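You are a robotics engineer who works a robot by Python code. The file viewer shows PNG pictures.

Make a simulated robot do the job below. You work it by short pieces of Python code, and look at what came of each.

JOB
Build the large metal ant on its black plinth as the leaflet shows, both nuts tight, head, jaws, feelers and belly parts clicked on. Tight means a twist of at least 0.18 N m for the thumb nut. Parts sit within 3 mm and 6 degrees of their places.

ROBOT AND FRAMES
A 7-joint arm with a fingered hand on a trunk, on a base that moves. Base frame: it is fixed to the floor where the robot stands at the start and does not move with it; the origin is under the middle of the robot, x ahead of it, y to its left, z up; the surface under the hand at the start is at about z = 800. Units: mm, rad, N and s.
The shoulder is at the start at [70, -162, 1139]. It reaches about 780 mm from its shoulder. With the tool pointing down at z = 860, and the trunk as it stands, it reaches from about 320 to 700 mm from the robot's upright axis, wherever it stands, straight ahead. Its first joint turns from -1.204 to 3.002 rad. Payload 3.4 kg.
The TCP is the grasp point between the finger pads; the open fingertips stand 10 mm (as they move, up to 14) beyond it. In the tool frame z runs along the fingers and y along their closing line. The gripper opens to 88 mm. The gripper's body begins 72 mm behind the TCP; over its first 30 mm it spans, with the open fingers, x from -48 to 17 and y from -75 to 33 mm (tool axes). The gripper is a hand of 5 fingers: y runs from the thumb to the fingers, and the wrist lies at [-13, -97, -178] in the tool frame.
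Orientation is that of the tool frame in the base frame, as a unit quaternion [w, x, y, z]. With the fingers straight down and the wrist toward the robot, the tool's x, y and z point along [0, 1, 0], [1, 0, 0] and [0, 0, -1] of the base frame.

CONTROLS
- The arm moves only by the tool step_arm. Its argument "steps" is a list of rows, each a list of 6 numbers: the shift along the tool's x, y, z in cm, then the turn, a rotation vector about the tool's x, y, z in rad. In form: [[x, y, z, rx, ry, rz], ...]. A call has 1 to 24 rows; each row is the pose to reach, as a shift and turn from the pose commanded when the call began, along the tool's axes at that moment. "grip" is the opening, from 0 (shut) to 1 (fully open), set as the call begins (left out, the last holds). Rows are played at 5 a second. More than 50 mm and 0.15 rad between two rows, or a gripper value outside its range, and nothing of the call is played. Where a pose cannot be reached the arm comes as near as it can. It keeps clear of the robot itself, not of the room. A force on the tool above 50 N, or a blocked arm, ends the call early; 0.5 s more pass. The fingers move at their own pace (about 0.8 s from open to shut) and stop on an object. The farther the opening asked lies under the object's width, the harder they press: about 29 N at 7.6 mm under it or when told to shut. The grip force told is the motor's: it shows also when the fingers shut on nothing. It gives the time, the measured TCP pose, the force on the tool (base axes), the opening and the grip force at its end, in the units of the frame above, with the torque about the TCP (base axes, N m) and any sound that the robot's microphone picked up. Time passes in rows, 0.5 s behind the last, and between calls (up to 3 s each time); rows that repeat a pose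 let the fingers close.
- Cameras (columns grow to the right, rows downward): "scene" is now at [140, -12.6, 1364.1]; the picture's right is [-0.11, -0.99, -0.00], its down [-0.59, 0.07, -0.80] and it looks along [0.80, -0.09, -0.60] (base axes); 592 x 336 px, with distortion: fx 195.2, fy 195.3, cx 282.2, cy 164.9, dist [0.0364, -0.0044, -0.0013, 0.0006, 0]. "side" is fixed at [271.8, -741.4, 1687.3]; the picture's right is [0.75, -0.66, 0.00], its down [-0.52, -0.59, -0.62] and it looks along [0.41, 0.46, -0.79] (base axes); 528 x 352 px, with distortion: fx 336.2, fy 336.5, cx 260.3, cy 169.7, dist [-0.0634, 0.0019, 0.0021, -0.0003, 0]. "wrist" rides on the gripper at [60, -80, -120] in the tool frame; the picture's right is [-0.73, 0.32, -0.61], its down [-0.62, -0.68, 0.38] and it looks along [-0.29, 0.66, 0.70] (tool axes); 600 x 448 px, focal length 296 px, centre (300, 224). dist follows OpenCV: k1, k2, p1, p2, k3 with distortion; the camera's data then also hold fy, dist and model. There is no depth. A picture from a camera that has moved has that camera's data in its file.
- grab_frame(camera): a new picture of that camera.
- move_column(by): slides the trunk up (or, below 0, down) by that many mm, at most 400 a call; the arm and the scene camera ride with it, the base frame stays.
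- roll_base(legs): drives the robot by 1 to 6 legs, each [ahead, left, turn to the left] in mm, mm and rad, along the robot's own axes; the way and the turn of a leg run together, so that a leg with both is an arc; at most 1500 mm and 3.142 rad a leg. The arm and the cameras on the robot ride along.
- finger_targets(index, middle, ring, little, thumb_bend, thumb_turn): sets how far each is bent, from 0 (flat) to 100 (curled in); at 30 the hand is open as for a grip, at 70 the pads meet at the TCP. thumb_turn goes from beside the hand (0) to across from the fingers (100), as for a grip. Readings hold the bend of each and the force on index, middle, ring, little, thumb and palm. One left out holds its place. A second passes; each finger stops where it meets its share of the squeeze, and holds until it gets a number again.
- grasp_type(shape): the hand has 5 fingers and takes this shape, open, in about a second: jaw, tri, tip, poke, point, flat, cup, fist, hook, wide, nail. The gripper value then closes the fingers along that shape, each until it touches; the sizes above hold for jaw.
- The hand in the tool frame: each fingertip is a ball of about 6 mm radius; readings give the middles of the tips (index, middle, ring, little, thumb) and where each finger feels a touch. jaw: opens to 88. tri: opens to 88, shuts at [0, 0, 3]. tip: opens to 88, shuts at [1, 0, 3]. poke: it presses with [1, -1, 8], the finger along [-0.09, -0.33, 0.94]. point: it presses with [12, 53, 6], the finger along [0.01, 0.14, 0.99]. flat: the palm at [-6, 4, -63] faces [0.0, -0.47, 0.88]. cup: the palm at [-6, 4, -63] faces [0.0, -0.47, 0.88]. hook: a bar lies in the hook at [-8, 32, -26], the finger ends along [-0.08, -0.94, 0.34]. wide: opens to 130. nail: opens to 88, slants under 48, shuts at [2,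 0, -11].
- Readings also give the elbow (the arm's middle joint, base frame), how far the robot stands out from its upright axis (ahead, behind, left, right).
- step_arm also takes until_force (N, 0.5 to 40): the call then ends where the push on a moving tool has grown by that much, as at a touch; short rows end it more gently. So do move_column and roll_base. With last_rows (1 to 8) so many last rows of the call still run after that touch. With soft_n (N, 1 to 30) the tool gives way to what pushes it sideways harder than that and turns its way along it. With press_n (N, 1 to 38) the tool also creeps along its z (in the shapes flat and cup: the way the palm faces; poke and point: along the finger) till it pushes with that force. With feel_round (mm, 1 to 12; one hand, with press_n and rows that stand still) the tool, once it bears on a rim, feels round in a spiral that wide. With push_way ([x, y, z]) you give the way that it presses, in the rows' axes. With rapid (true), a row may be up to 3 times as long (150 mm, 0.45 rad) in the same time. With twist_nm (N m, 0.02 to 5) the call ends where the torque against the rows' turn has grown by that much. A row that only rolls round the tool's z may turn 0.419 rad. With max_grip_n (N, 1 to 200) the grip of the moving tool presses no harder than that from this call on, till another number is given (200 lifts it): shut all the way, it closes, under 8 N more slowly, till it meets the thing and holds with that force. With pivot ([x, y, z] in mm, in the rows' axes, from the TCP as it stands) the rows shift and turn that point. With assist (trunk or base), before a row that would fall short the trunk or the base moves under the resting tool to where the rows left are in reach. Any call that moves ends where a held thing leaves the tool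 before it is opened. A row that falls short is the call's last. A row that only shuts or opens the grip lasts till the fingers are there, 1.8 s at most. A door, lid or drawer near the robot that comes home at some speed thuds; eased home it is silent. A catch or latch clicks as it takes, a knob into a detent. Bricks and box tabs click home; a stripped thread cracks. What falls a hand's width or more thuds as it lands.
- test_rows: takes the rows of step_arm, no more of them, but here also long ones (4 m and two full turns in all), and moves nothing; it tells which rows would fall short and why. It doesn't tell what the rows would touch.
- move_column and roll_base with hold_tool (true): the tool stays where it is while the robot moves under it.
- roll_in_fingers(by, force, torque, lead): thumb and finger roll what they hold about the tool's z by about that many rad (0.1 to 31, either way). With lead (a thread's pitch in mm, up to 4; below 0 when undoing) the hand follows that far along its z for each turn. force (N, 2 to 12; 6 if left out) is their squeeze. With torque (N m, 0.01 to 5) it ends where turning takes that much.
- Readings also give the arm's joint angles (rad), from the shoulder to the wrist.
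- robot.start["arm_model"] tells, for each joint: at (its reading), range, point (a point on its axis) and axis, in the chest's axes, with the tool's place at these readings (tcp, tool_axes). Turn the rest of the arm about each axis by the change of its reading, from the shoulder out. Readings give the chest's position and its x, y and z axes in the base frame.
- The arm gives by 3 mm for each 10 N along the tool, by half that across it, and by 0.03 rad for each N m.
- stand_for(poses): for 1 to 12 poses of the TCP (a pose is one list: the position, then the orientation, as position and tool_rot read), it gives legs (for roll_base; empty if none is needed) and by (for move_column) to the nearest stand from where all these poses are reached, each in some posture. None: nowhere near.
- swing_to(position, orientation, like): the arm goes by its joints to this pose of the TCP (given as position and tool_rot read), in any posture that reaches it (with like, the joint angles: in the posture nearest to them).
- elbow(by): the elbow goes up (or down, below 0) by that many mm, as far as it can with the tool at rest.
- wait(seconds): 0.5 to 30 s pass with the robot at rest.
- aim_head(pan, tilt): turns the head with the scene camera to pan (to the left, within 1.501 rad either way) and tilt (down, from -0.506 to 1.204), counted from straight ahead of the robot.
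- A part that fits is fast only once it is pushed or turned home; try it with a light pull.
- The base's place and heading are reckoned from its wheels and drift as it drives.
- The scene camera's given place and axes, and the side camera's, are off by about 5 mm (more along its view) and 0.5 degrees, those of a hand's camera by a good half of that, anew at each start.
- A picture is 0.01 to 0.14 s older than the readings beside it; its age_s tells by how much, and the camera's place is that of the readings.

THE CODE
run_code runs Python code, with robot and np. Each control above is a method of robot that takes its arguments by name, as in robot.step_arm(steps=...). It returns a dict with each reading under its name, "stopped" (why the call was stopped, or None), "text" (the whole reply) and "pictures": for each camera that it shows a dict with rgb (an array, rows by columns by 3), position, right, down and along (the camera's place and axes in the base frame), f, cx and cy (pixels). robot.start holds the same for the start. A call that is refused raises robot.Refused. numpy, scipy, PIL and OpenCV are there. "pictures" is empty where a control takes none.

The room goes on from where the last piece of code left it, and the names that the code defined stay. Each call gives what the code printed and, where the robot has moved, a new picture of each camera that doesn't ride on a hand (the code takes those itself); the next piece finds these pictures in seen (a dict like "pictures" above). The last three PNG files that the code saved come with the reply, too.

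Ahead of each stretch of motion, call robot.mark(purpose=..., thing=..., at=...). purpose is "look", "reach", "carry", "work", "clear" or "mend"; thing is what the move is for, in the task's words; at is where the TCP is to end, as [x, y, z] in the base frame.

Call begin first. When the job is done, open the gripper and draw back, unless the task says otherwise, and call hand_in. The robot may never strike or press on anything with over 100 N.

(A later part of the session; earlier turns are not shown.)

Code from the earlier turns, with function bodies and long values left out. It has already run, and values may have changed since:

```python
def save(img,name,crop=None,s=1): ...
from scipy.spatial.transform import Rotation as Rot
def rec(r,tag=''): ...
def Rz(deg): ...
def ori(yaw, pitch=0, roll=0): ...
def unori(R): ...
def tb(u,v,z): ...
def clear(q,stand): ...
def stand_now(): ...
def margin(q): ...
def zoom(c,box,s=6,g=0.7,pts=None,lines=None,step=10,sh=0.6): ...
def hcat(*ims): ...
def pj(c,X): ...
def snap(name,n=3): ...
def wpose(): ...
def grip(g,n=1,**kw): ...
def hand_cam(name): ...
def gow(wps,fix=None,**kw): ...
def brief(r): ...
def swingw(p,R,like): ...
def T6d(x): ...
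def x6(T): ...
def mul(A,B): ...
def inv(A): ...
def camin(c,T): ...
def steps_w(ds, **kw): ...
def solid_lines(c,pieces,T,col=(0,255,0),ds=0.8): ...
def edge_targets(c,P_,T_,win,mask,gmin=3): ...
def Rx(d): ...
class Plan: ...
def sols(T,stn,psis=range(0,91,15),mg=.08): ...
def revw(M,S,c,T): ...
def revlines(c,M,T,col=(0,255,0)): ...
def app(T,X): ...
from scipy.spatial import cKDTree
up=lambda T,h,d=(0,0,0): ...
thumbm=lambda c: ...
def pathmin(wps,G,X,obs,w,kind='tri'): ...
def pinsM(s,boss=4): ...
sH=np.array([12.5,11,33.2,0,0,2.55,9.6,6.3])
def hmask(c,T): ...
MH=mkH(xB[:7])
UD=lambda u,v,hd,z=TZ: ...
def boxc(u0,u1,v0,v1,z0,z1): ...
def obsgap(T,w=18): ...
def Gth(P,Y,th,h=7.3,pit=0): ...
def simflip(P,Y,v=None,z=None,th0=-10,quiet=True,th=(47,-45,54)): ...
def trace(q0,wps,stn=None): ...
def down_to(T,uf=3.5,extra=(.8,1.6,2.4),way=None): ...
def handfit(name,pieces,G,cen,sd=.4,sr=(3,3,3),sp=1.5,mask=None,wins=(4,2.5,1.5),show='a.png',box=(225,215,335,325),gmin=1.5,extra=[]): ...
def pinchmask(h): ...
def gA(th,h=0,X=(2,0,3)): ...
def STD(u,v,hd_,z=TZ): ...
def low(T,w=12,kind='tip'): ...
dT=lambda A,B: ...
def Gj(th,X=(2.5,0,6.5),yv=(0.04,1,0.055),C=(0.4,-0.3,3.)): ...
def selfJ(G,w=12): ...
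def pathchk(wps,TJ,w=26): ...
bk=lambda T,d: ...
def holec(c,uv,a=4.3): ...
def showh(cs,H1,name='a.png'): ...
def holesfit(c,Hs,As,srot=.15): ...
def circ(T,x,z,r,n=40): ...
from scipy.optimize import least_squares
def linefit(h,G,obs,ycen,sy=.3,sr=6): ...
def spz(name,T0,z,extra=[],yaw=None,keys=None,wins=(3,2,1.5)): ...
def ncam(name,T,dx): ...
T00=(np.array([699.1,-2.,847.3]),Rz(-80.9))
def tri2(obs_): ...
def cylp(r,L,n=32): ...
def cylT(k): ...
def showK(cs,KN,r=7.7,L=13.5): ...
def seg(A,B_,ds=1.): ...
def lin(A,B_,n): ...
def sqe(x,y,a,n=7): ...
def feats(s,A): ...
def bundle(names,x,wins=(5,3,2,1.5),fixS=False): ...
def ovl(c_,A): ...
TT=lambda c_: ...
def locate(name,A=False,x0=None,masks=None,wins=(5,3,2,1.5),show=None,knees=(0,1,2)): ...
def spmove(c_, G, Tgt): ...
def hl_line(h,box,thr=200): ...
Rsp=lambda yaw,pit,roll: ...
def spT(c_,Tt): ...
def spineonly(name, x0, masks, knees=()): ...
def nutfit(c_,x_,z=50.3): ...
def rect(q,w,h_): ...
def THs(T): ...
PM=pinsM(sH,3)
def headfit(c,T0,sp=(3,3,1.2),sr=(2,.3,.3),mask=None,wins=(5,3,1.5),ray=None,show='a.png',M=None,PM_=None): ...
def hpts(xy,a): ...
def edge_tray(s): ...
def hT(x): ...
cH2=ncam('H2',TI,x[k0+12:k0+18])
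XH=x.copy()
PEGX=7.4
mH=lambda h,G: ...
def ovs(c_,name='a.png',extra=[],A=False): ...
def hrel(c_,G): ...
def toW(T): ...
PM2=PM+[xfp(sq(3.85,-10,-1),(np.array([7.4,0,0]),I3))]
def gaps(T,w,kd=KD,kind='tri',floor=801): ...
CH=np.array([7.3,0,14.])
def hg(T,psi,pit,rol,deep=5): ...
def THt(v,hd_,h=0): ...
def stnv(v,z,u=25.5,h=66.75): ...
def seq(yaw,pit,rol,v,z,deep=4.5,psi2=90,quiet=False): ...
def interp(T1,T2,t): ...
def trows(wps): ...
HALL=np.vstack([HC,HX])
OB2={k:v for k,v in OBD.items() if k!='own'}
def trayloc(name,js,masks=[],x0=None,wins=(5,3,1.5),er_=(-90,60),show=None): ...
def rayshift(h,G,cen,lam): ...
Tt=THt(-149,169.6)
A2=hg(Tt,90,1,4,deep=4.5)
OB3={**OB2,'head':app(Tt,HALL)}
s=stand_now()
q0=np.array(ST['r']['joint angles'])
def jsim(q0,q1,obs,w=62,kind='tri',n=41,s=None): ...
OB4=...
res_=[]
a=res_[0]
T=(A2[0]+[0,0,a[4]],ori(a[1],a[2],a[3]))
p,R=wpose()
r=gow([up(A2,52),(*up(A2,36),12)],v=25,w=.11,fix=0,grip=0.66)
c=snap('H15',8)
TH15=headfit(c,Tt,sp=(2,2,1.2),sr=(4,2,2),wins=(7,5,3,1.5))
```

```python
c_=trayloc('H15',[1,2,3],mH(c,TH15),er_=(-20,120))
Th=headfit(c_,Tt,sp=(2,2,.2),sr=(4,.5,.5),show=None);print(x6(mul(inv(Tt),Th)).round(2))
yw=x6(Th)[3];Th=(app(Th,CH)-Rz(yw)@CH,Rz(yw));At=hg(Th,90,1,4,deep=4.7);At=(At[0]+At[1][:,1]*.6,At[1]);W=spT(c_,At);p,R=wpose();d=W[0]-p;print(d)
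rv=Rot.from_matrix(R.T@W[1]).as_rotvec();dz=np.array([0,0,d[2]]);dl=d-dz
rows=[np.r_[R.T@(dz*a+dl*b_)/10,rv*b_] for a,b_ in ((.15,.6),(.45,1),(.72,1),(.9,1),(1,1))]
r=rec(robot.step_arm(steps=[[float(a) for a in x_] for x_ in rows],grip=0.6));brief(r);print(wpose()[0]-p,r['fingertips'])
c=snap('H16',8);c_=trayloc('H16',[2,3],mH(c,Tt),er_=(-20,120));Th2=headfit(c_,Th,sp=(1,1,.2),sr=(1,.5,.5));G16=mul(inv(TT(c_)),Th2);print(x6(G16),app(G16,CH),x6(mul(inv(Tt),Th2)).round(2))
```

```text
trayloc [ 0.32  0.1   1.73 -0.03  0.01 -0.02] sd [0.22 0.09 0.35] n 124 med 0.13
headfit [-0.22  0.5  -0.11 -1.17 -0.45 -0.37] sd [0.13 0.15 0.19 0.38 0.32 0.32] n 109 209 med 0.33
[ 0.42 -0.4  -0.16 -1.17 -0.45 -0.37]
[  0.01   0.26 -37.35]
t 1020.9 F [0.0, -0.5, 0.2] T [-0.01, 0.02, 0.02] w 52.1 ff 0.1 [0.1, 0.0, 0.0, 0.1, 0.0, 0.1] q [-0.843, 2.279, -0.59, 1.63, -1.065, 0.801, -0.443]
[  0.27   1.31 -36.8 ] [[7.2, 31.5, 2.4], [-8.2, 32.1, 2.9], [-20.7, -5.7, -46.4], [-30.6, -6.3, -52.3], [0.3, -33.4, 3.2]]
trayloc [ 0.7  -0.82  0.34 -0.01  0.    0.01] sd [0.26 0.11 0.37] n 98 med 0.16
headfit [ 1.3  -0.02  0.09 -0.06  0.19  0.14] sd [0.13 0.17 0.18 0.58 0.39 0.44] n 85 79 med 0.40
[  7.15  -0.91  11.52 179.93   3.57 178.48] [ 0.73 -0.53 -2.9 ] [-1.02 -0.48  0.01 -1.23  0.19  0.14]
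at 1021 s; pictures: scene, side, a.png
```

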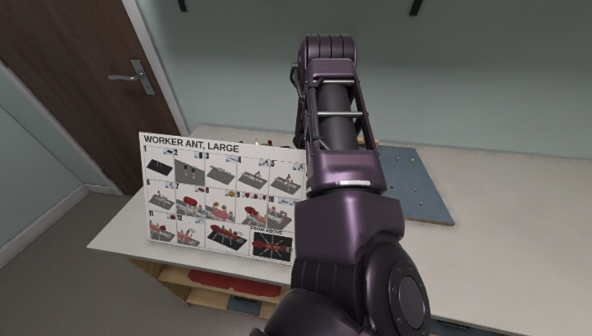

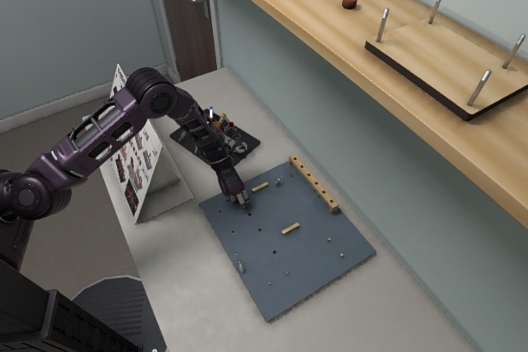

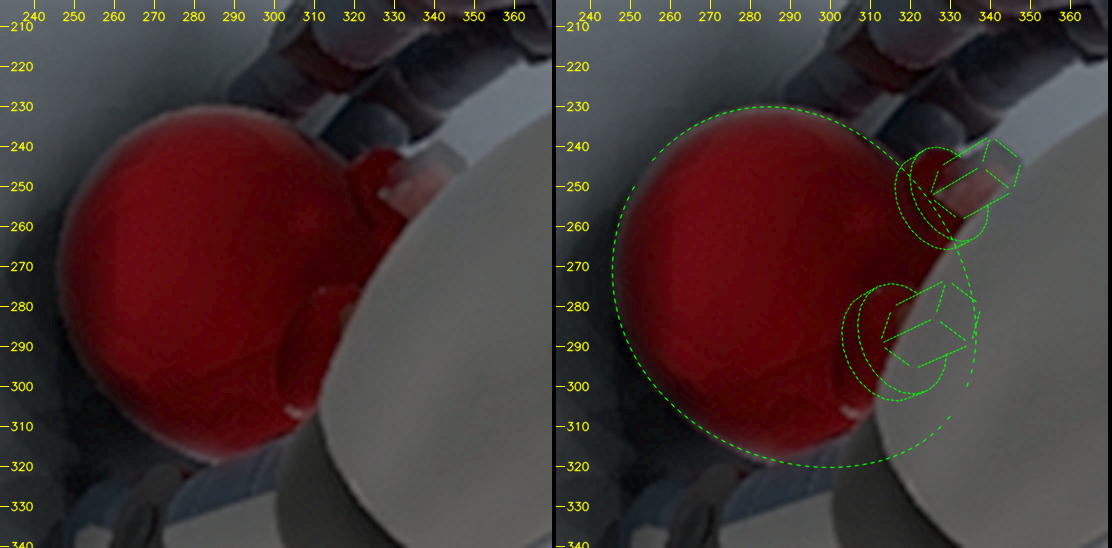

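```python
r=grip(0,6,max_grip_n=8)
c=snap('H17',8);h=hand_cam('H17');G17=headfit(h,G16,sp=(2,2,2),sr=(1.5,3,3),ray=.7);print(x6(G17),app(G17,CH))
E2=mul(THs(T00),inv(G17));robot.mark(purpose='carry',thing='head',at=[float(a) for a in E2[0]])
r=steps_w([(0,0,z) for z in (1.5,5,10,16,20)]);print(r['fingertips'])
c=snap('H18',8);h=hand_cam('H18');G18=headfit(h,G17,sp=(2,2,2),sr=(1.5,3,3),ray=.5);print(x6(G18),app(G18,CH))
```

```text
t 1023.1 F [-0.9, -1.0, -0.1] T [-0.04, -0.02, -0.01] w 34.4 ff 7.1 [4.3, 3.6, 0.0, 0.1, 6.8, 0.0] q [-0.843, 2.279, -0.59, 1.63, -1.065, 0.799, -0.442]
   > mean force: [-0.36, -0.55, -0.15]
   > touch: [[7.8, 20.6, 2.2], [-6.7, 19.2, 2.3], -, -, [0.9, -20.2, 1.5]]
   tips [[7.1, 22.6, 2.7], [-8.5, 22.0, 2.8], [-21.7, -5.2, -53.5], [-30.2, -5.6, -58.5], [0.3, -24.2, 2.4]]
headfit [ 0.16 -0.48 -0.65  1.76  0.51  2.  ] sd [0.16 0.32 0.44 0.89 0.77 1.16] n 76 71 med 0.23
[   7.45   -1.13   10.82  178.18    3.01 -179.63] [ 0.89 -1.01 -3.55]
t 1024.6 F [0.1, -0.2, -0.5] T [-0.03, 0.02, 0.03] w 34.4 ff 7.8 [3.8, 3.3, 0.0, 0.0, 7.1, 0.0] q [-0.764, 2.306, -0.639, 1.658, -1.052, 0.824, -0.469]
   > touch: [[8.3, 18.0, 2.8], [-7.5, 18.7, 2.7], -, -, [0.7, -20.0, 0.2]]
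   moved [-0.09 -0.5  19.5 ] world [ 599.67 -264.97  845.8 ] [-101.7     1.4     3.85] clear 36
[[7.1, 22.6, 2.7], [-8.5, 22.0, 2.8], [-20.9, -5.1, -55.0], [-30.6, -3.0, -59.4], [0.3, -24.2, 2.4]]
headfit [-1.09 -0.24 -0.41 -0.29 -2.37  0.21] sd [0.15 0.26 0.35 0.98 1.05 1.34] n 76 69 med 0.29
[   5.75   -1.26   10.66  178.49    5.38 -179.4 ] [-0.2  -1.25 -3.96]
at 1025 s; pictures: scene, side, a.png
```

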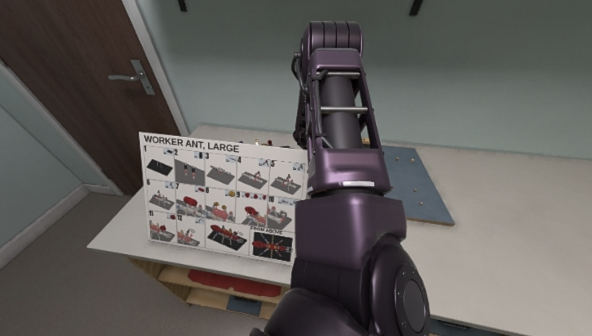

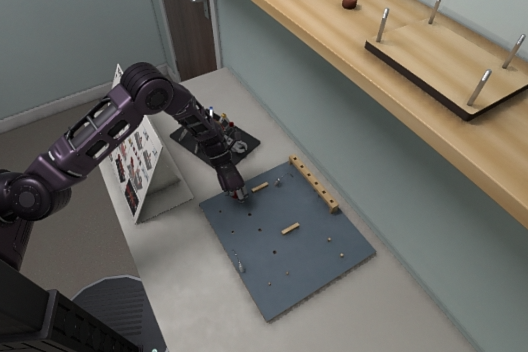

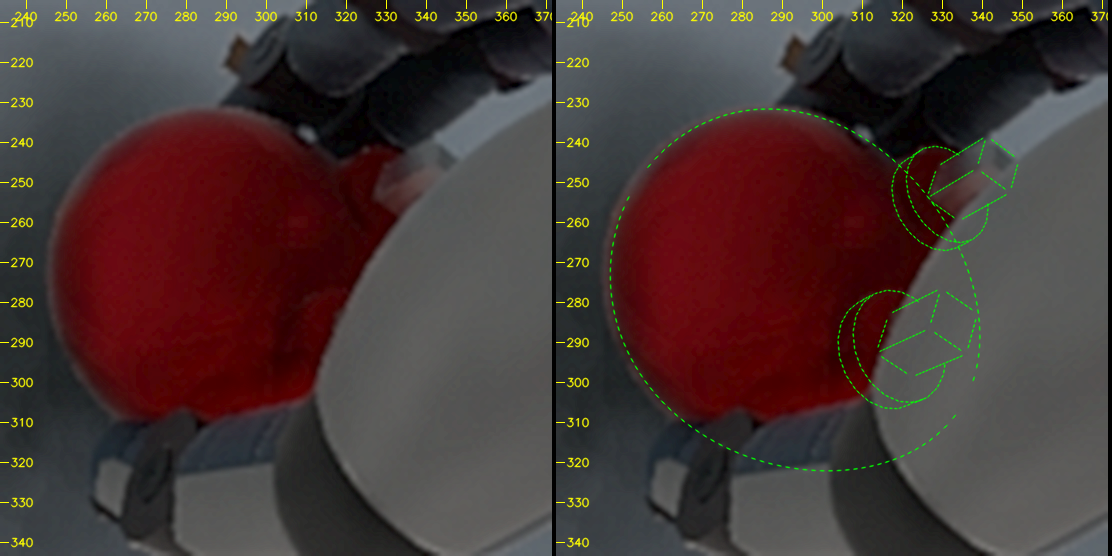

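```python
Gh=T6d([6.5,-1.2,10.8,178.6,4.2,-179.6]);E2=mul(THs(T00),inv(Gh));p,R=wpose();T0_=(p,R)
def mix(t,tr,z): return (np.r_[(p+(E2[0]-p)*t)[:2],z],interp(T0_,E2,tr)[1])
wps=[mix(.08,.15,858),mix(.4,.62,876),mix(.8,.95,890),up(E2,29),(*up(E2,16),8)]
print(pathmin(wps,Gh,HALL,OB2,41));Plan().go(wps)
r=gow(wps,v=18,w=.09,fix=0);print(r['fingertips'])
c=snap('H19',10);h=hand_cam('H19');G19=headfit(h,Gh,sp=(2,2,2),sr=(1.5,3,3),ray=.5,show='b.png');print(x6(G19),app(G19,CH))
c_=locate('H19',masks=mH(h,G19));ovs(c_);E_=hrel(c_,G19)
```

```text
{'ant': (np.float64(13.2), np.float64(10.0)), 'jaws': (np.float64(19.2), np.float64(11.7)), 'plinth': (np.float64(51.9), np.float64(42.3)), 'tray': (np.float64(20.5), np.float64(10.5)), 'trayo': (np.float64(29.1), np.float64(27.3))}
go       ok clr  18 mg 0.10 |q6| 0.06 [-0.76  2.31 -0.47  1.51 -2.58  0.06 -0.67] psi 10 clr 57 [714.  57. 874.] [ 8. -1.  4.]
t 1030.9 F [-1.6, 0.1, -0.5] T [-0.01, -0.01, -0.02] w 22.4 ff 8.1 [5.5, 0.2, 0.0, 0.0, 5.5, 0.1] q [-0.7, 2.279, -0.469, 1.555, -2.417, 0.11, -0.885]
   > touch: [[8.7, 20.3, -8.7], -, -, -, [1.9, -16.2, -7.1]]
   world [714.26 -77.01 874.5 ] [ 7.71 -0.5   4.17] err [ 2.05 -0.3   0.91] psi 13 clear 56
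[[8.5, 18.1, 3.5], [-8.8, 10.7, 2.0], [-20.9, -5.1, -55.0], [-30.6, -3.0, -59.4], [-0.4, -15.8, 2.0]]
headfit [ 0.04 -0.41  0.37  0.44 -2.22 -1.64] sd [0.3  0.3  0.39 1.03 1.42 1.76] n 42 22 med 0.50
[  5.96  -2.05  11.39 178.17   6.42 178.73] [ 0.28 -1.56 -3.33]
locate H19 [ 1.39 -1.35 -0.36  0.11  0.1   0.06] sd [0.05 0.09 0.15] n [45, 65, 51, 56] med 0.18
head in place frame [ 2.42 -0.21 15.93  0.5  -2.14 -1.53] peg tip [ 2.79 -0.41  6.22]
at 1031 s; pictures: scene, side, b.png, a.png
```

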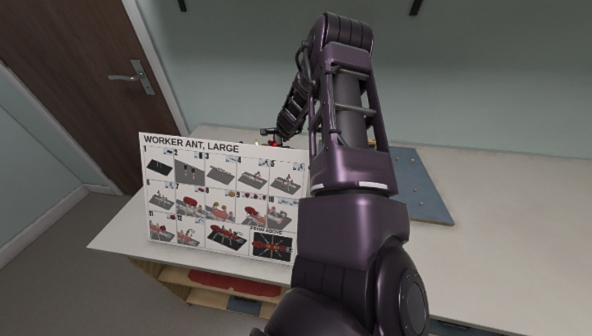

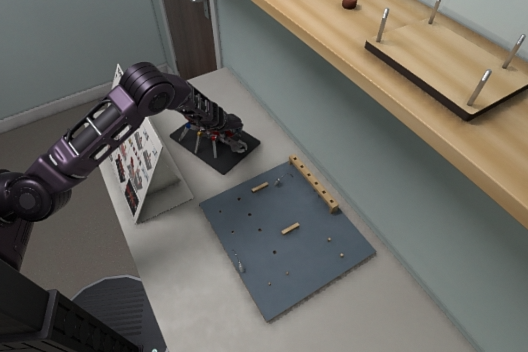

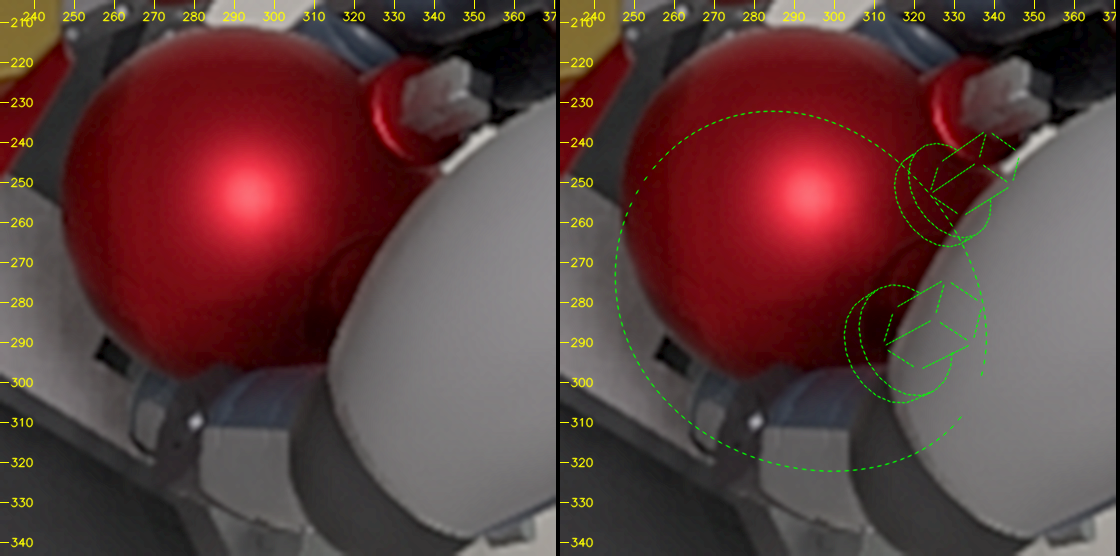

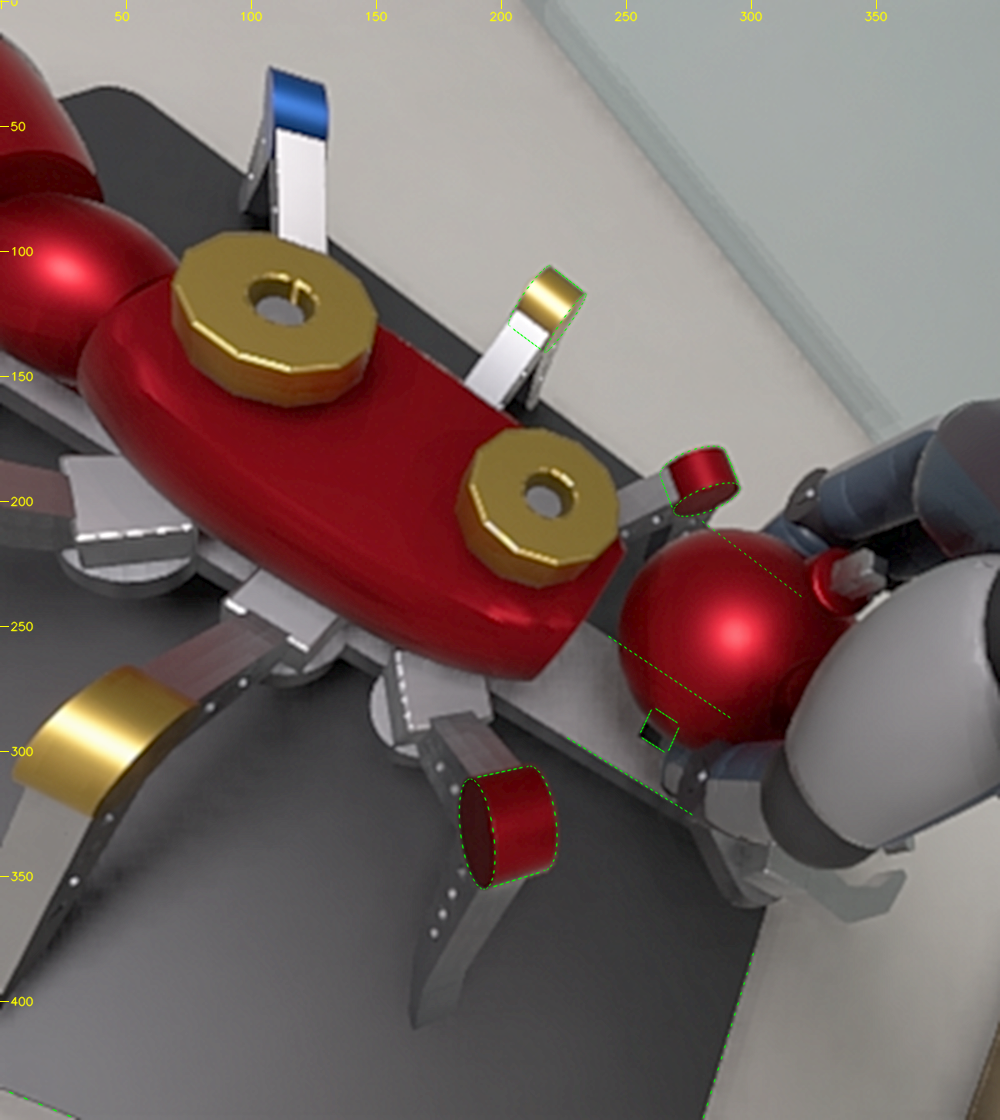

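```python
Xm=np.array([(12.5,11,42.8),(12.5,11,33.2),(7.3,0,14)]);
def cenfit():
    f=lambda x:np.r_[(pj(h,app((x[:3]-Gh[1]@CH,Gh[1]),Xm))-[(346.5,227),(336,232),(296.5,258)]).ravel()]
    return least_squares(f,[2,2,-13]).x
x=cenfit();print(x)
G19=headfit(h,(x-Gh[1]@CH,Gh[1]),sp=(3,3,3),sr=(5,5,5),ray=2,wins=(6,4,2,1.5),mask=thumbm(h)+[np.array([[262,300],[275,294],[315,293],[315,330],[262,330]])],show=None)
G19=headfit(h,G19,sp=(3,3,3),sr=(5,5,5),ray=2,wins=(3,2,1.5),mask=thumbm(h)+[np.array([[262,300],[275,294],[315,293],[315,330],[262,330]])],show=None)
print(x6(G19),app(G19,CH));E_=hrel(c_,G19)
b=(235,195,375,335);save(hcat(zoom(h,b,4.5,g=.6),zoom(h,b,4.5,g=.6,lines=revlines(h,MH,G19)+solid_lines(h,PM2,G19,ds=.6))),'a.png')
print('tips in spine frame',app(TT(c_),c['r']['fingertips']).round(1));print('touch in head frame',app(inv(G19),[(8.7,20.3,-8.7),(1.9,-16.2,-7.1)])-CH)
```

```text
[ 5.46  5.17 -8.95]
headfit [ 1.49 -1.63 -2.42  1.54  0.81  4.14] sd [0.17 0.47 0.56 0.7  0.82 0.95] n 75 110 med 0.35
headfit [ 0.58 -1.93 -2.16  0.82 -1.52  0.91] sd [0.15 0.39 0.5  0.67 0.76 0.89] n 77 116 med 0.32
[  13.66    2.51    0.99  176.36    4.98 -174.7 ] [  7.53   1.6  -13.53]
head in place frame [-4.38  4.59 26.85  2.31 -0.7   5.18] peg tip [-4.3   5.79 16.98]
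tips in spine frame [[ 69.5  20.   23.9]
 [ 86.7  12.2  24.1]
 [102.7  -3.5  80.2]
 [112.7  -1.7  83.8]
 [ 77.7 -14.1  24.9]]
touch in head frame [[ -0.4   18.21  -6.52]
 [  3.91 -18.68  -5.09]]
at 1031 s; pictures: a.png
```

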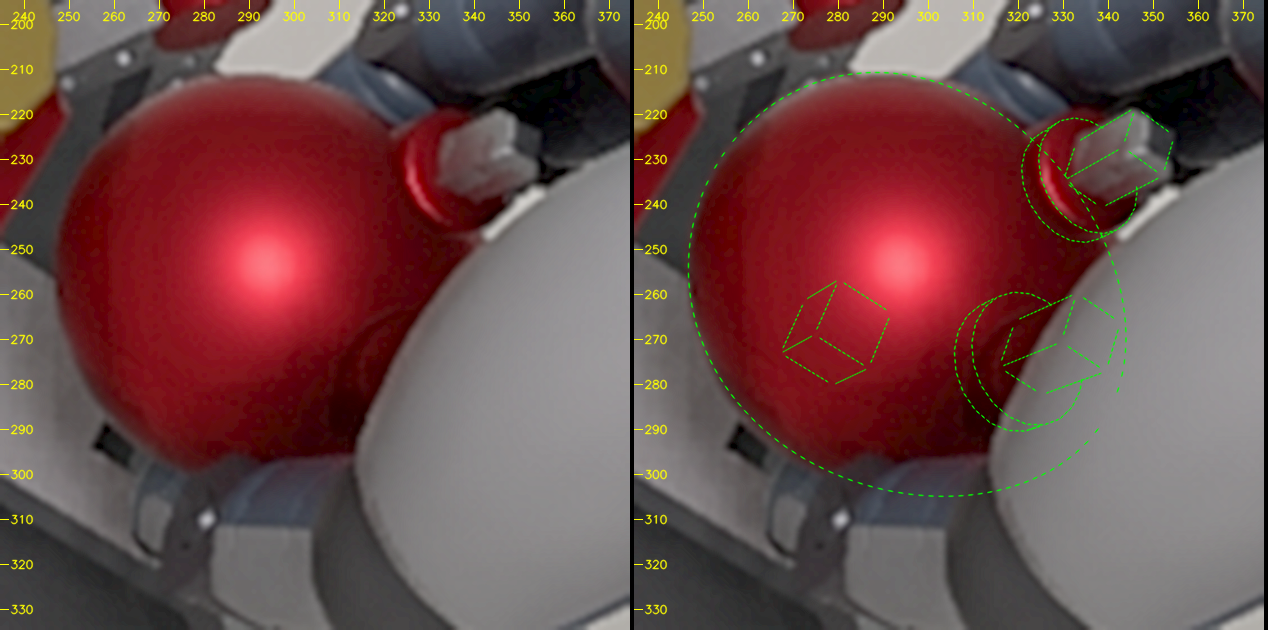

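```python
tp_=np.array(c['r']['fingertips'])[[0,1,4]];rr=np.array([6.5,6.5,7.5])
for lam in (0,1.5):
    G_=rayshift(h,G19,CH,lam);X=app(inv(G_),tp_)-[7.4,0,0];print(X.round(1))
    out=np.maximum(np.abs(X[:,1])-13.1,0);print('head height when each tip touches',(np.sqrt(np.maximum(rr**2-out**2,0))-X[:,2]).round(1))
print(c['r']['text'])
```

```text
[[ -1.5  14.9  -4.4]
 [ 15.4   6.4  -3.6]
 [  5.3 -19.3  -0.3]]
head height when each tip touches [10.7 10.1  4.6]
[[ -2.   14.2  -3.2]
 [ 14.9   5.7  -2.4]
 [  4.8 -20.    0.9]]
head height when each tip touches [9.6 8.9 2.1]
time_s: 1030.9
position: [708.4, -88.4, 874.5]
tool_rot: [-0.03, 0.667, 0.744, 0.021]
force: [-1.6, 0.1, -0.5]
ft_torque: [-0.01, -0.01, -0.02]
gripper_width: 22.4
finger_force: 8.1
shape: tri
bend: [60.0, 68.0, 100.0, 100.0, 59.0, 100.0]
finger forces: [5.5, 0.2, 0.0, 0.0, 5.5, 0.1]
fingertips: [[8.5, 18.1, 3.5], [-8.8, 10.7, 2.0], [-20.9, -5.1, -55.0], [-30.6, -3.0, -59.4], [-0.4, -15.8, 2.0]]
touch: [[8.7, 20.3, -8.7], -, -, -, [1.9, -16.2, -7.1]]
joint angles: [-0.7, 2.279, -0.469, 1.555, -2.417, 0.11, -0.885]
elbow: [453.4, -173.0, 1255.5]
joints allow a turn about the tool's z of: [0.349, -1.396]
trunk travel left (down, up): [-611.0, 329.0]
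robot x, y, heading: [-3.3, -112.7, 0.953]
stands out: [468.0, 261.0, 261.0, 616.0]
chest position: [1.9, -113.2, 1123.8]
chest axes: [[0.5798, 0.8148, -0.0003], [-0.8148, 0.5798, 0.0029], [0.0026, -0.0014, 1.0]]
head pan, tilt: [-1.0, 0.749]
at 1031 s; pictures: none, as the robot has not moved
```

```python
Gh=rayshift(h,G19,CH,-.3)
def HTip(x,y,z,R_): return (np.array([76+x,y,z])-R_@[PEGX,0,-10],R_)
W=spmove(c_,Gh,HTip(0,0,3.5,Rx(2.5)));p,R=wpose();d=W[0]-p;print(T00[1].T@d,unori(W[1]));Plan().go([W])
rv=Rot.from_matrix(R.T@W[1]).as_rotvec()
rows=[np.r_[R.T@(d*f)/10,rv*f] for f in (.12,.35,.62,.85,1)]
r=rec(robot.step_arm(steps=[[float(a) for a in x_] for x_ in rows]));brief(r);print(r['fingertips'])
tm=lambda h:thumbm(h)+[np.array([[262,300],[275,294],[315,293],[315,330],[262,330]])]
c=snap('H20',10);h=hand_cam('H20');G20=headfit(h,Gh,sp=(3,3,3),sr=(3,3,3),ray=.5,wins=(6,4,2,1.5),mask=tm(h),show='b.png');print(x6(G20),app(G20,CH))
c_=locate('H20',masks=mH(h,G20));E_=hrel(c_,G20)
```

```text
[  4.37  -5.45 -13.58] [ 5.4  -3.22  4.69]
go       ok clr  54 mg 0.24 |q6| 0.01 [-0.82  2.32 -0.48  1.48 -2.34  0.01 -0.83] psi 6 clr 54 [712.  51. 861.] [ 5. -3.  5.]
t 1032.2 F [-0.1, -0.1, 0.0] T [-0.03, 0.02, 0.02] w 22.8 ff 8.3 [5.9, 0.0, 0.1, 0.1, 5.7, 0.0] q [-0.759, 2.295, -0.476, 1.538, -2.367, 0.072, -0.857]
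   > touch: [[8.0, 20.6, -8.6], -, -, -, [0.7, -15.9, -7.5]]
[[7.3, 16.8, 3.4], [-8.3, 9.6, 1.4], [-20.9, -5.1, -55.0], [-30.6, -3.0, -59.4], [-0.4, -15.8, 2.0]]
headfit [-0.63  0.29 -0.66  1.16 -0.94  3.71] sd [0.13 0.27 0.33 0.66 0.62 0.7 ] n 76 114 med 0.25
[  12.98    3.41    0.11  175.28    6.02 -171.08] [  7.01   1.72 -14.41]
locate H20 [0.75 1.67 1.28 0.08 0.09 0.05] sd [0.05 0.06 0.1 ] n [51, 64, 49, 54] med 0.15
head in place frame [ 0.44  0.59 14.27  1.   -1.07  6.47] peg tip [0.6  1.85 4.47]
at 1032 s; pictures: scene, side, b.png
```

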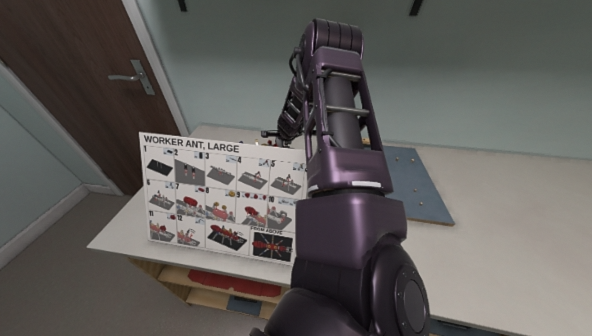

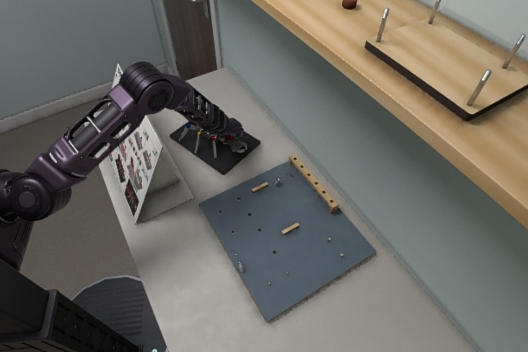

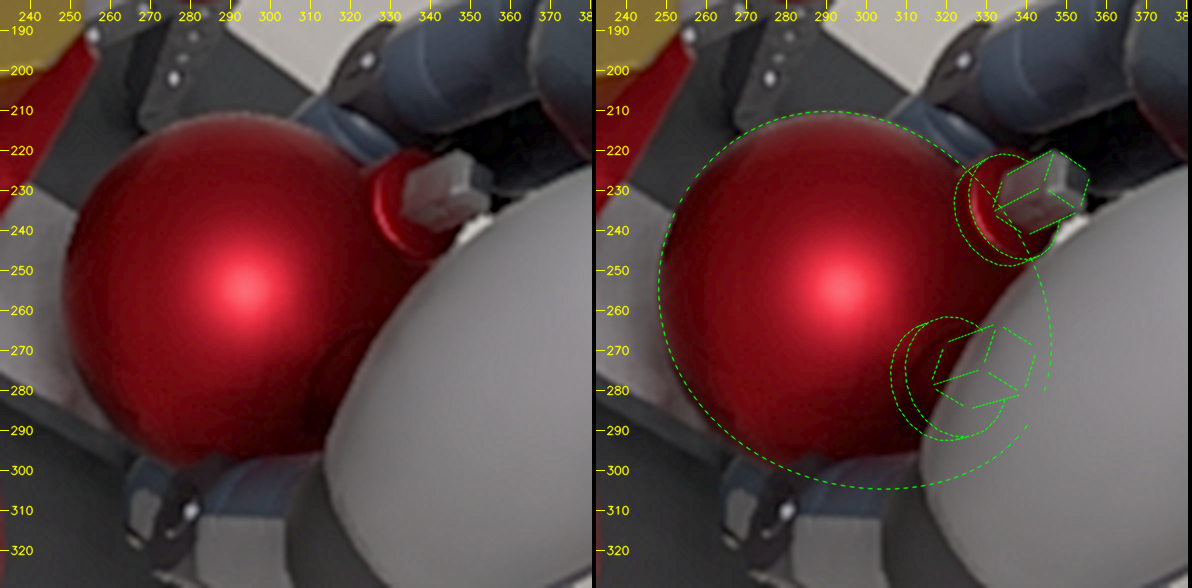

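```python
c=snap('H21',24);h=hand_cam('H21');b=(298,212,362,300)
im=dict(h);im['rgb']=np.repeat(np.clip((h['rgb'][...,:1].astype(float)-12)*255/60,0,255).astype(np.uint8),3,2)
L=solid_lines(h,pinsM(sH,10),G20,ds=.5)
save(hcat(zoom(im,b,9,g=1),zoom(im,b,9,g=1,lines=L)),'a.png')
b=(318,212,362,254);save(hcat(zoom(h,b,14,g=.6),zoom(h,b,14,g=.6,lines=L)),'b.png')
for G_ in (G19,Gh,G20): print(app(G_,(PEGX,0,-10)).round(2))
```

```text
[ 5.5   3.96 10.27]
[ 5.61  3.78 10.05]
[4.74 5.65 9.16]
at 1032 s; pictures: a.png, b.png
```

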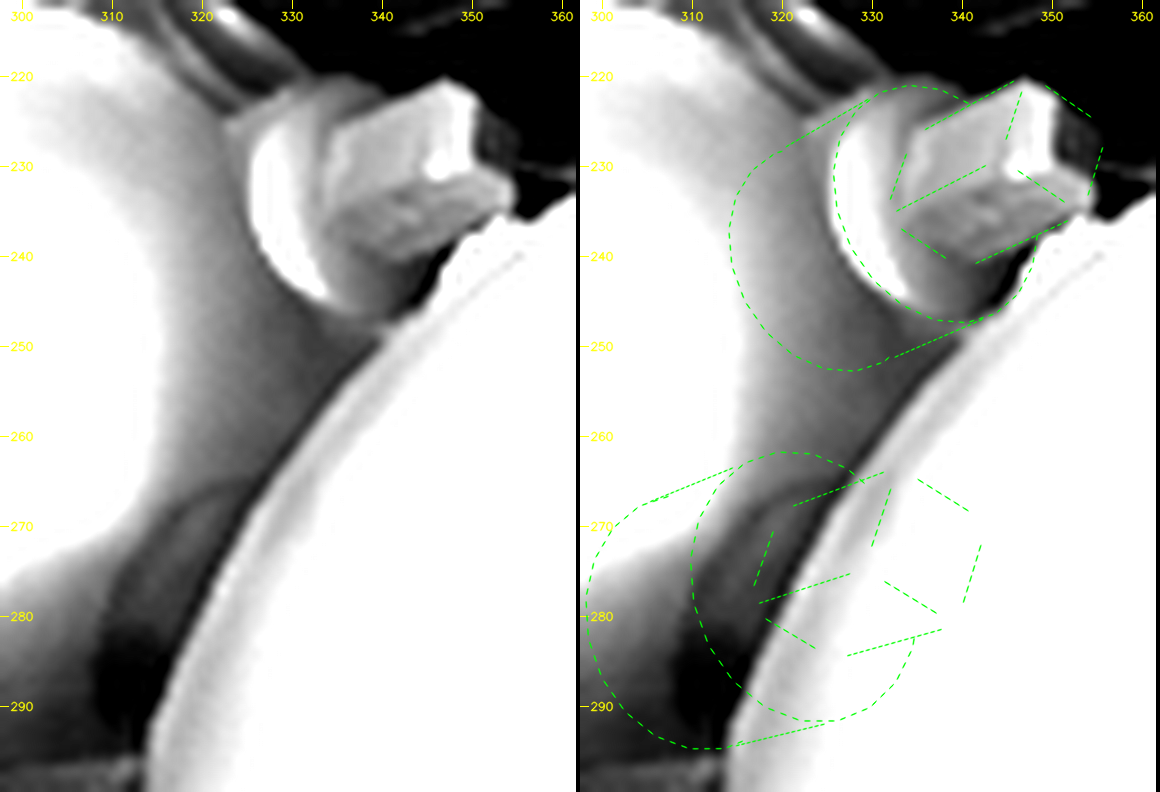

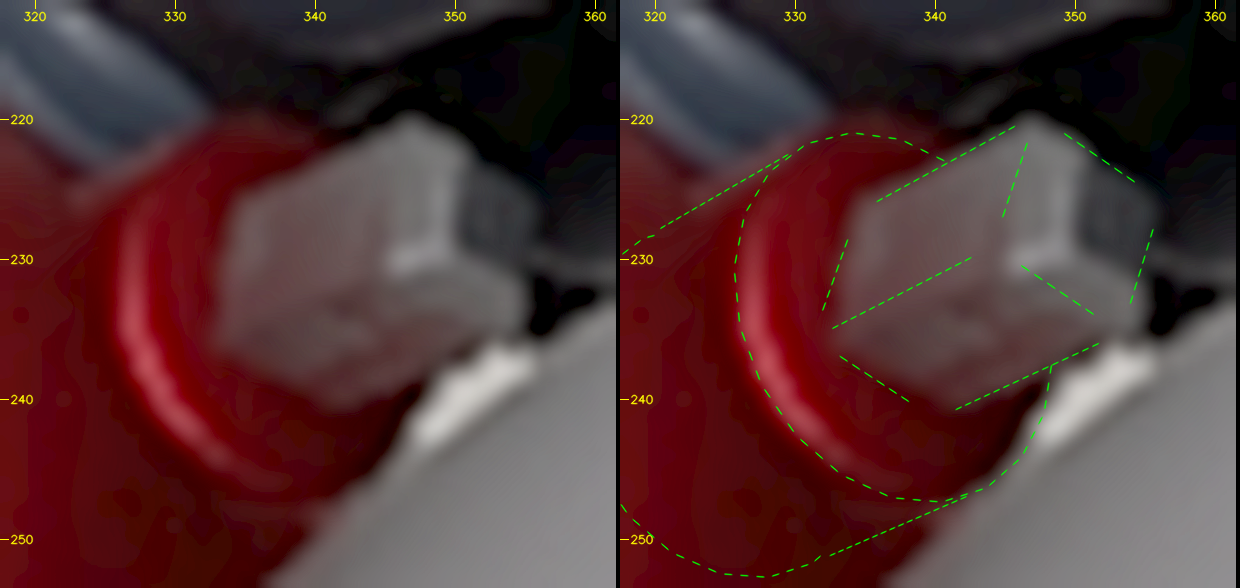

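```python
def bosscurve(sg,n=90):
    a=np.linspace(0,2*np.pi,n);x_=12.5+6.3*np.cos(a);y_=11*sg+6.3*np.sin(a);return np.c_[x_,y_,MH.zc+MH.kz*np.sqrt(np.maximum(MH.r(x_)**2-y_**2,0))]
def curvedist(uv,pts):
    A=uv[:-1];d=uv[1:]-A;o=[]
    for p_ in pts:
        t=np.clip(((p_-A)*d).sum(1)/((d*d).sum(1)+1e-12),0,1);e=p_-(A+d*t[:,None]);i=(e*e).sum(1).argmin();o.append(np.linalg.norm(e[i])*np.sign(d[i,0]*e[i,1]-d[i,1]*e[i,0]))
    return np.array(o)
def headpts(h,G0,pin,bosspts,ring,ycen,mask,sy=.5):
    C=app(G0,CH);mk=lambda x:(lambda R_:(C+x[:3]-R_@CH,R_))(G0[1]@Rot.from_euler('ZYX',x[3:6],degrees=True).as_matrix())
    x=np.r_[np.zeros(6),2.5,8.3,1.6,10.2];x0=x.copy()
    for win in (3,2,1.5):
        T=mk(x);S1=MH.samples(camin(h,T),.8);E1=edge_targets(h,*revw(MH,S1,h,T),win,mask+hmask(h,T),2)
        def res(y):
            T=mk(y);a,h1,b_,h2=y[6:];Xp=np.array([(sx*(a,a,b_)[k]+12.5,sy_*(a,a,b_)[k]+11,33.2+(0,h1,h2)[k]) for sx,sy_,k,_ in pin])
            r1=(((pj(h,revw(MH,S1,h,T)[0])-E1[1])*E1[2]).sum(1))[E1[0]]/.4;r1=np.sign(r1)*np.sqrt(np.log1p(r1**2/1.5)*1.5)*.4
            return np.r_[(pj(h,app(T,Xp))-np.array([p_[3] for p_ in pin])).ravel()/.5,curvedist(pj(h,app(T,bosscurve(-1))),np.array(bosspts))/.7,curvedist(pj(h,app(T,circ((12.5,11,33.2),6.2))),np.array(ring))/.6,r1,(y[6:]-x0[6:])/[.1,.4,.3,.4],(app(T,CH)[1]-ycen)/sy,y[3:6]/20]
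        sol=least_squares(res,x,x_scale='jac');x=sol.x
    T=mk(x);cov=np.linalg.pinv(sol.jac.T@sol.jac);J=np.array([(app(mk(x+np.eye(10)[i]*1e-4),(PEGX,0,-10))-app(T,(PEGX,0,-10)))/1e-4 for i in range(10)]).T
    print('x',x.round(2),'sd',np.sqrt(np.diag(cov))[:6].round(2),'\nres',sol.fun[:2*len(pin)+len(bosspts)+len(ring)].round(1),'\ntip',app(T,(PEGX,0,-10)).round(2),'sd',np.sqrt(np.diag(J@cov@J.T)).round(2),'centre',app(T,CH).round(2));return T
pin=[(-1,1,0,(334.5,225.5)),(-1,-1,0,(332.8,236.2)),(1,-1,0,(341.5,241)),(-1,1,1,(346.3,219.7)),(-1,-1,1,(345.3,230.2)),(1,-1,1,(354.3,235.3)),(-1,1,2,(351,222.5)),(-1,-1,2,(350.3,229.3)),(1,-1,2,(355.5,232.5)),(1,1,2,(356.3,226))]
bp=[(324,264.8),(319,266.6),(314.5,270.5),(310.5,277),(308.3,285),(309.5,291)];rg=[(325.6,230),(326,238),(329.5,243.5),(335,246.8),(334,219.8)]
G21=headpts(h,G20,pin,bp,rg,1.2,tm(h));print(x6(G21));E_=hrel(c_,G21)
b=(235,195,375,335);save(hcat(zoom(h,b,4.5,g=.6),zoom(h,b,4.5,g=.6,lines=revlines(h,MH,G21)+solid_lines(h,PM2,G21,ds=.6)+[pj(h,app(G21,bosscurve(-1)))])),'a.png')
```

```text
x [ 0.49 -1.22 -1.65  8.69  2.85  2.61  2.54  8.97  1.54 10.57] sd [0.12 0.28 0.38 0.62 0.76 0.64] 
res [-0.7  0.8 -1.6 -0.4 -1.2 -1.   1.4  1.5 -0.7  1.7 -0.3  1.3 -0.2 -0.  -1.3 -0.6 -0.4 -1.   0.3 -0.9  1.1  0.3 -0.  -0.   0.1 -1.1  1.1  2.9  2.7
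  1.6  0.3] 
tip [6.66 5.21 7.46] sd [0.31 0.36 0.42] centre [  7.5    0.5  -16.05]
[  14.13    1.5    -1.76  166.23    4.47 -169.51]
head in place frame [-0.68 -1.15 16.32  9.96  0.8   8.85] peg tip [-1.19  1.62  6.34]
at 1032 s; pictures: a.png
```

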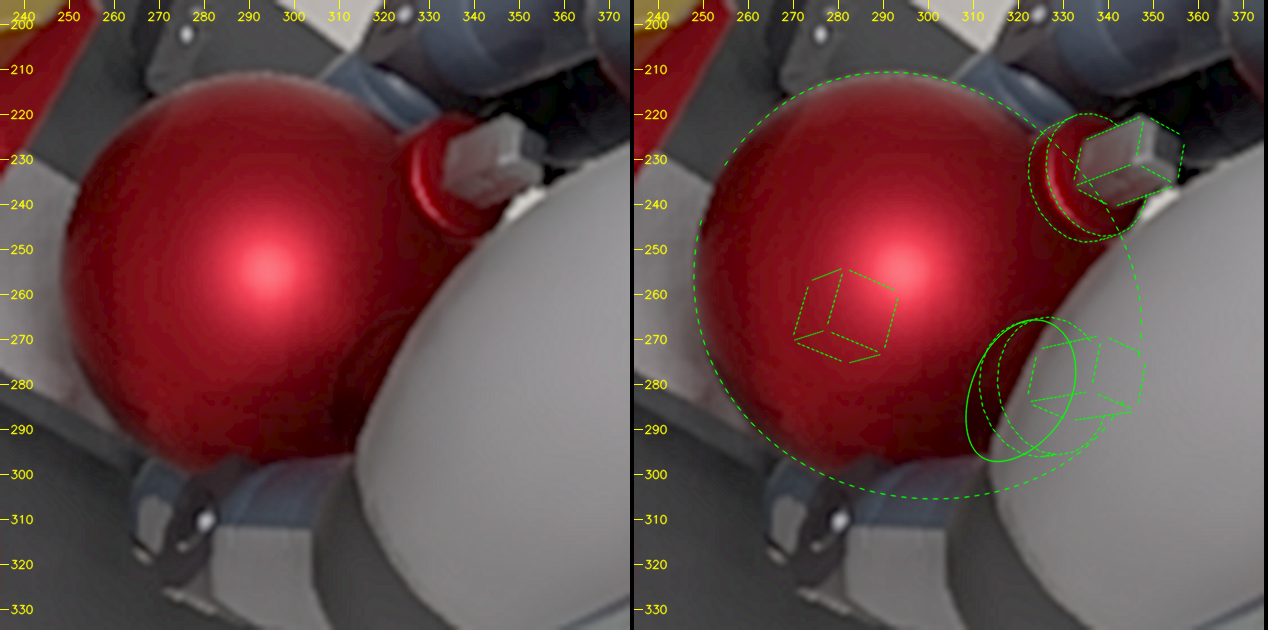

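```python
tch=np.array([(8.35,20.45,-8.65),(1.3,-16.05,-7.3)])-[0,.75,0];ell=MH.cloud(120,240);ell=ell[ell[:,2]>0.01];kd=cKDTree(ell)
for lam in (-1,0,1,2):
    G_=rayshift(h,G21,CH,lam);X=app(inv(G_),tch);print(lam,app(G_,CH).round(1),'depth of touches',kd.query(X)[0].round(2),(X-CH).round(1).tolist())
tp_=np.array([[7.9,17.4,3.45],[-8.5,10.1,1.7],[-0.4,-15.8,2.0]])-[0,.75,0]
for tilt in (0,3,6,9):
    Tt_=mul(HTip(0,0,0,Rx(tilt)),inv(G21));X=app(Tt_,tp_)-[76,0,0];out=np.maximum(np.abs(X[:,1])-13.1,0);print(tilt,X.round(1).tolist(),'tip height when each touches',(np.sqrt(np.maximum(rr**2-out**2,0))-X[:,2]).round(1),unori(T00[1]@Tt_[1]).round(1))
# how the same manual method compares on the earlier upright picture
h4=hand_cam('H2');b=(300,232,352,312);cH2h=mul(inv(TT(cH2)),hT(XH))
save(hcat(zoom(h4,b,10,g=.5),zoom(h4,b,10,g=.5,lines=solid_lines(h4,PM,cH2h,ds=.5)+[pj(h4,app(cH2h,bosscurve(-1)))])),'a.png')
```

```text
-1 [  7.9  -0.1 -16.8] depth of touches [1.13 0.9 ] [[3.6, 17.5, -11.8], [1.6, -19.3, -6.2]]
0 [  7.5   0.5 -16.1] depth of touches [0.31 1.  ] [[3.2, 17.1, -11.0], [1.2, -19.6, -5.4]]
1 [  7.1   1.1 -15.3] depth of touches [0.63 1.03] [[2.7, 16.8, -10.1], [0.8, -19.9, -4.6]]
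2 [  6.8   1.6 -14.6] depth of touches [1.49 1.01] [[2.3, 16.5, -9.3], [0.4, -20.2, -3.7]]
0 [[1.8, 11.9, 1.7], [16.1, 1.2, 4.4], [2.1, -21.5, 9.4]] tip height when each touches [ 4.8  2.1 -9.4] [ -4.9 -11.2   1.8]
3 [[1.8, 11.8, 2.4], [16.1, 1.0, 4.4], [2.1, -21.9, 8.2]] tip height when each touches [ 4.1  2.1 -8.2] [-4.8 -8.3  2.6]
6 [[1.8, 11.7, 3.0], [16.1, 0.8, 4.5], [2.1, -22.3, 7.1]] tip height when each touches [ 3.5  2.  -7.1] [-4.7 -5.4  3.3]
9 [[1.8, 11.5, 3.6], [16.1, 0.5, 4.5], [2.1, -22.7, 5.9]] tip height when each touches [ 2.9  2.  -5.9] [-4.6 -2.5  4. ]
at 1032 s; pictures: a.png
```

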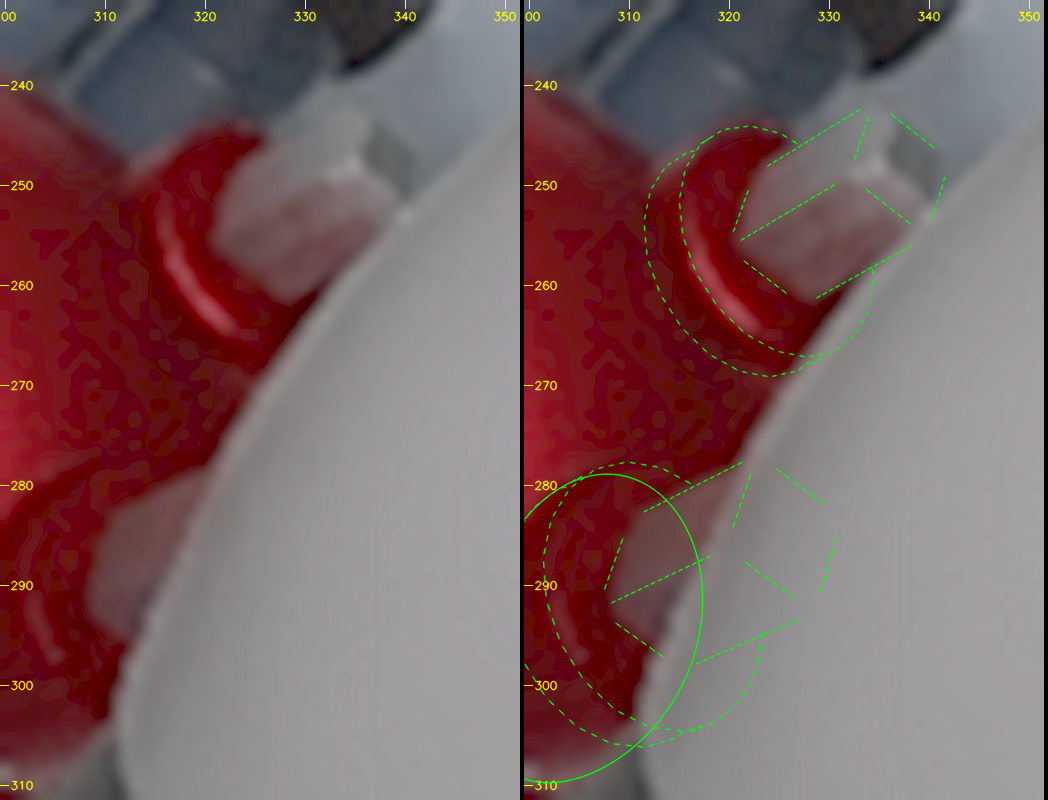

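```python
Gh=rayshift(h,G21,CH,.8);hrel(c_,Gh)
W=spmove(c_,Gh,HTip(0,0,5.3,Rx(3.5)));p,R=wpose();d=W[0]-p;print(T00[1].T@d,unori(W[1]));Plan().go([W]);trows([W])
rv=Rot.from_matrix(R.T@W[1]).as_rotvec()
rows=[np.r_[R.T@(d*f)/10,rv*f] for f in (.1,.3,.55,.78,.93,1)]
r=rec(robot.step_arm(steps=[[float(a) for a in x_] for x_ in rows]));brief(r);print(r['fingertips'])
c=snap('H22',16);h=hand_cam('H22');c_=locate('H22',masks=mH(h,Gh));E_=hrel(c_,Gh)
b=(235,195,375,335);save(hcat(zoom(hand_cam('H21'),b,4.5,g=.6,lines=revlines(h,MH,G21)+solid_lines(h,PM,G21,ds=.6)),zoom(h,b,4.5,g=.6,lines=revlines(h,MH,G21)+solid_lines(h,PM,G21,ds=.6)+[pj(h,app(G21,bosscurve(-1)))])),'a.png')
b=(298,212,362,300);im=dict(h);im['rgb']=np.repeat(np.clip((h['rgb'][...,:1].astype(float)-12)*255/70,0,255).astype(np.uint8),3,2)
save(hcat(zoom(im,b,9,g=1,step=5),zoom(h,(318,212,362,254),16,g=.6,step=5)),'b.png')
```

```text
head in place frame [-0.41 -0.73 15.69  9.96  0.8   8.85] peg tip [-0.92  2.04  5.71]
[-0.28 -2.34  0.27] [-4.82 -7.91  2.57]
go       ok clr  52 mg 0.07 |q6| 0.01 [-0.95  2.49 -0.58  1.44 -2.68 -0.13 -0.15] psi -9 clr 52 [707.  49. 860.] [-5. -8.  3.]
every row is in reach
fingertips at the last pose, as now bent (base frame): [[717.0, -88.0, 856.0], [709.0, -102.0, 858.0], [701.0, -117.0, 915.0], [700.0, -127.0, 919.0], [684.0, -91.0, 861.0]]
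t 1033.8 F [-0.3, 0.5, -1.2] T [0.0, -0.01, 0.0] w 22.8 ff 8.7 [5.8, 0.0, 0.0, 0.0, 5.6, 0.0] q [-0.984, 2.559, -0.649, 1.47, -2.159, -0.173, -0.607]
   > touch: [[7.8, 20.9, -9.1], -, -, -, [0.0, -16.0, -6.8]]
[[7.3, 16.8, 3.4], [-8.3, 9.6, 1.4], [-20.9, -5.1, -55.0], [-30.6, -3.0, -59.4], [-0.4, -15.8, 2.0]]
locate H22 [ 1.31 -1.17  1.37  0.05  0.1   0.01] sd [0.05 0.07 0.11] n [53, 61, 53, 58] med 0.19
head in place frame [-0.43  0.11 14.52  0.26 -0.22  3.15] peg tip [-0.4   0.7   4.56]
at 1034 s; pictures: scene, side, a.png, b.png
```

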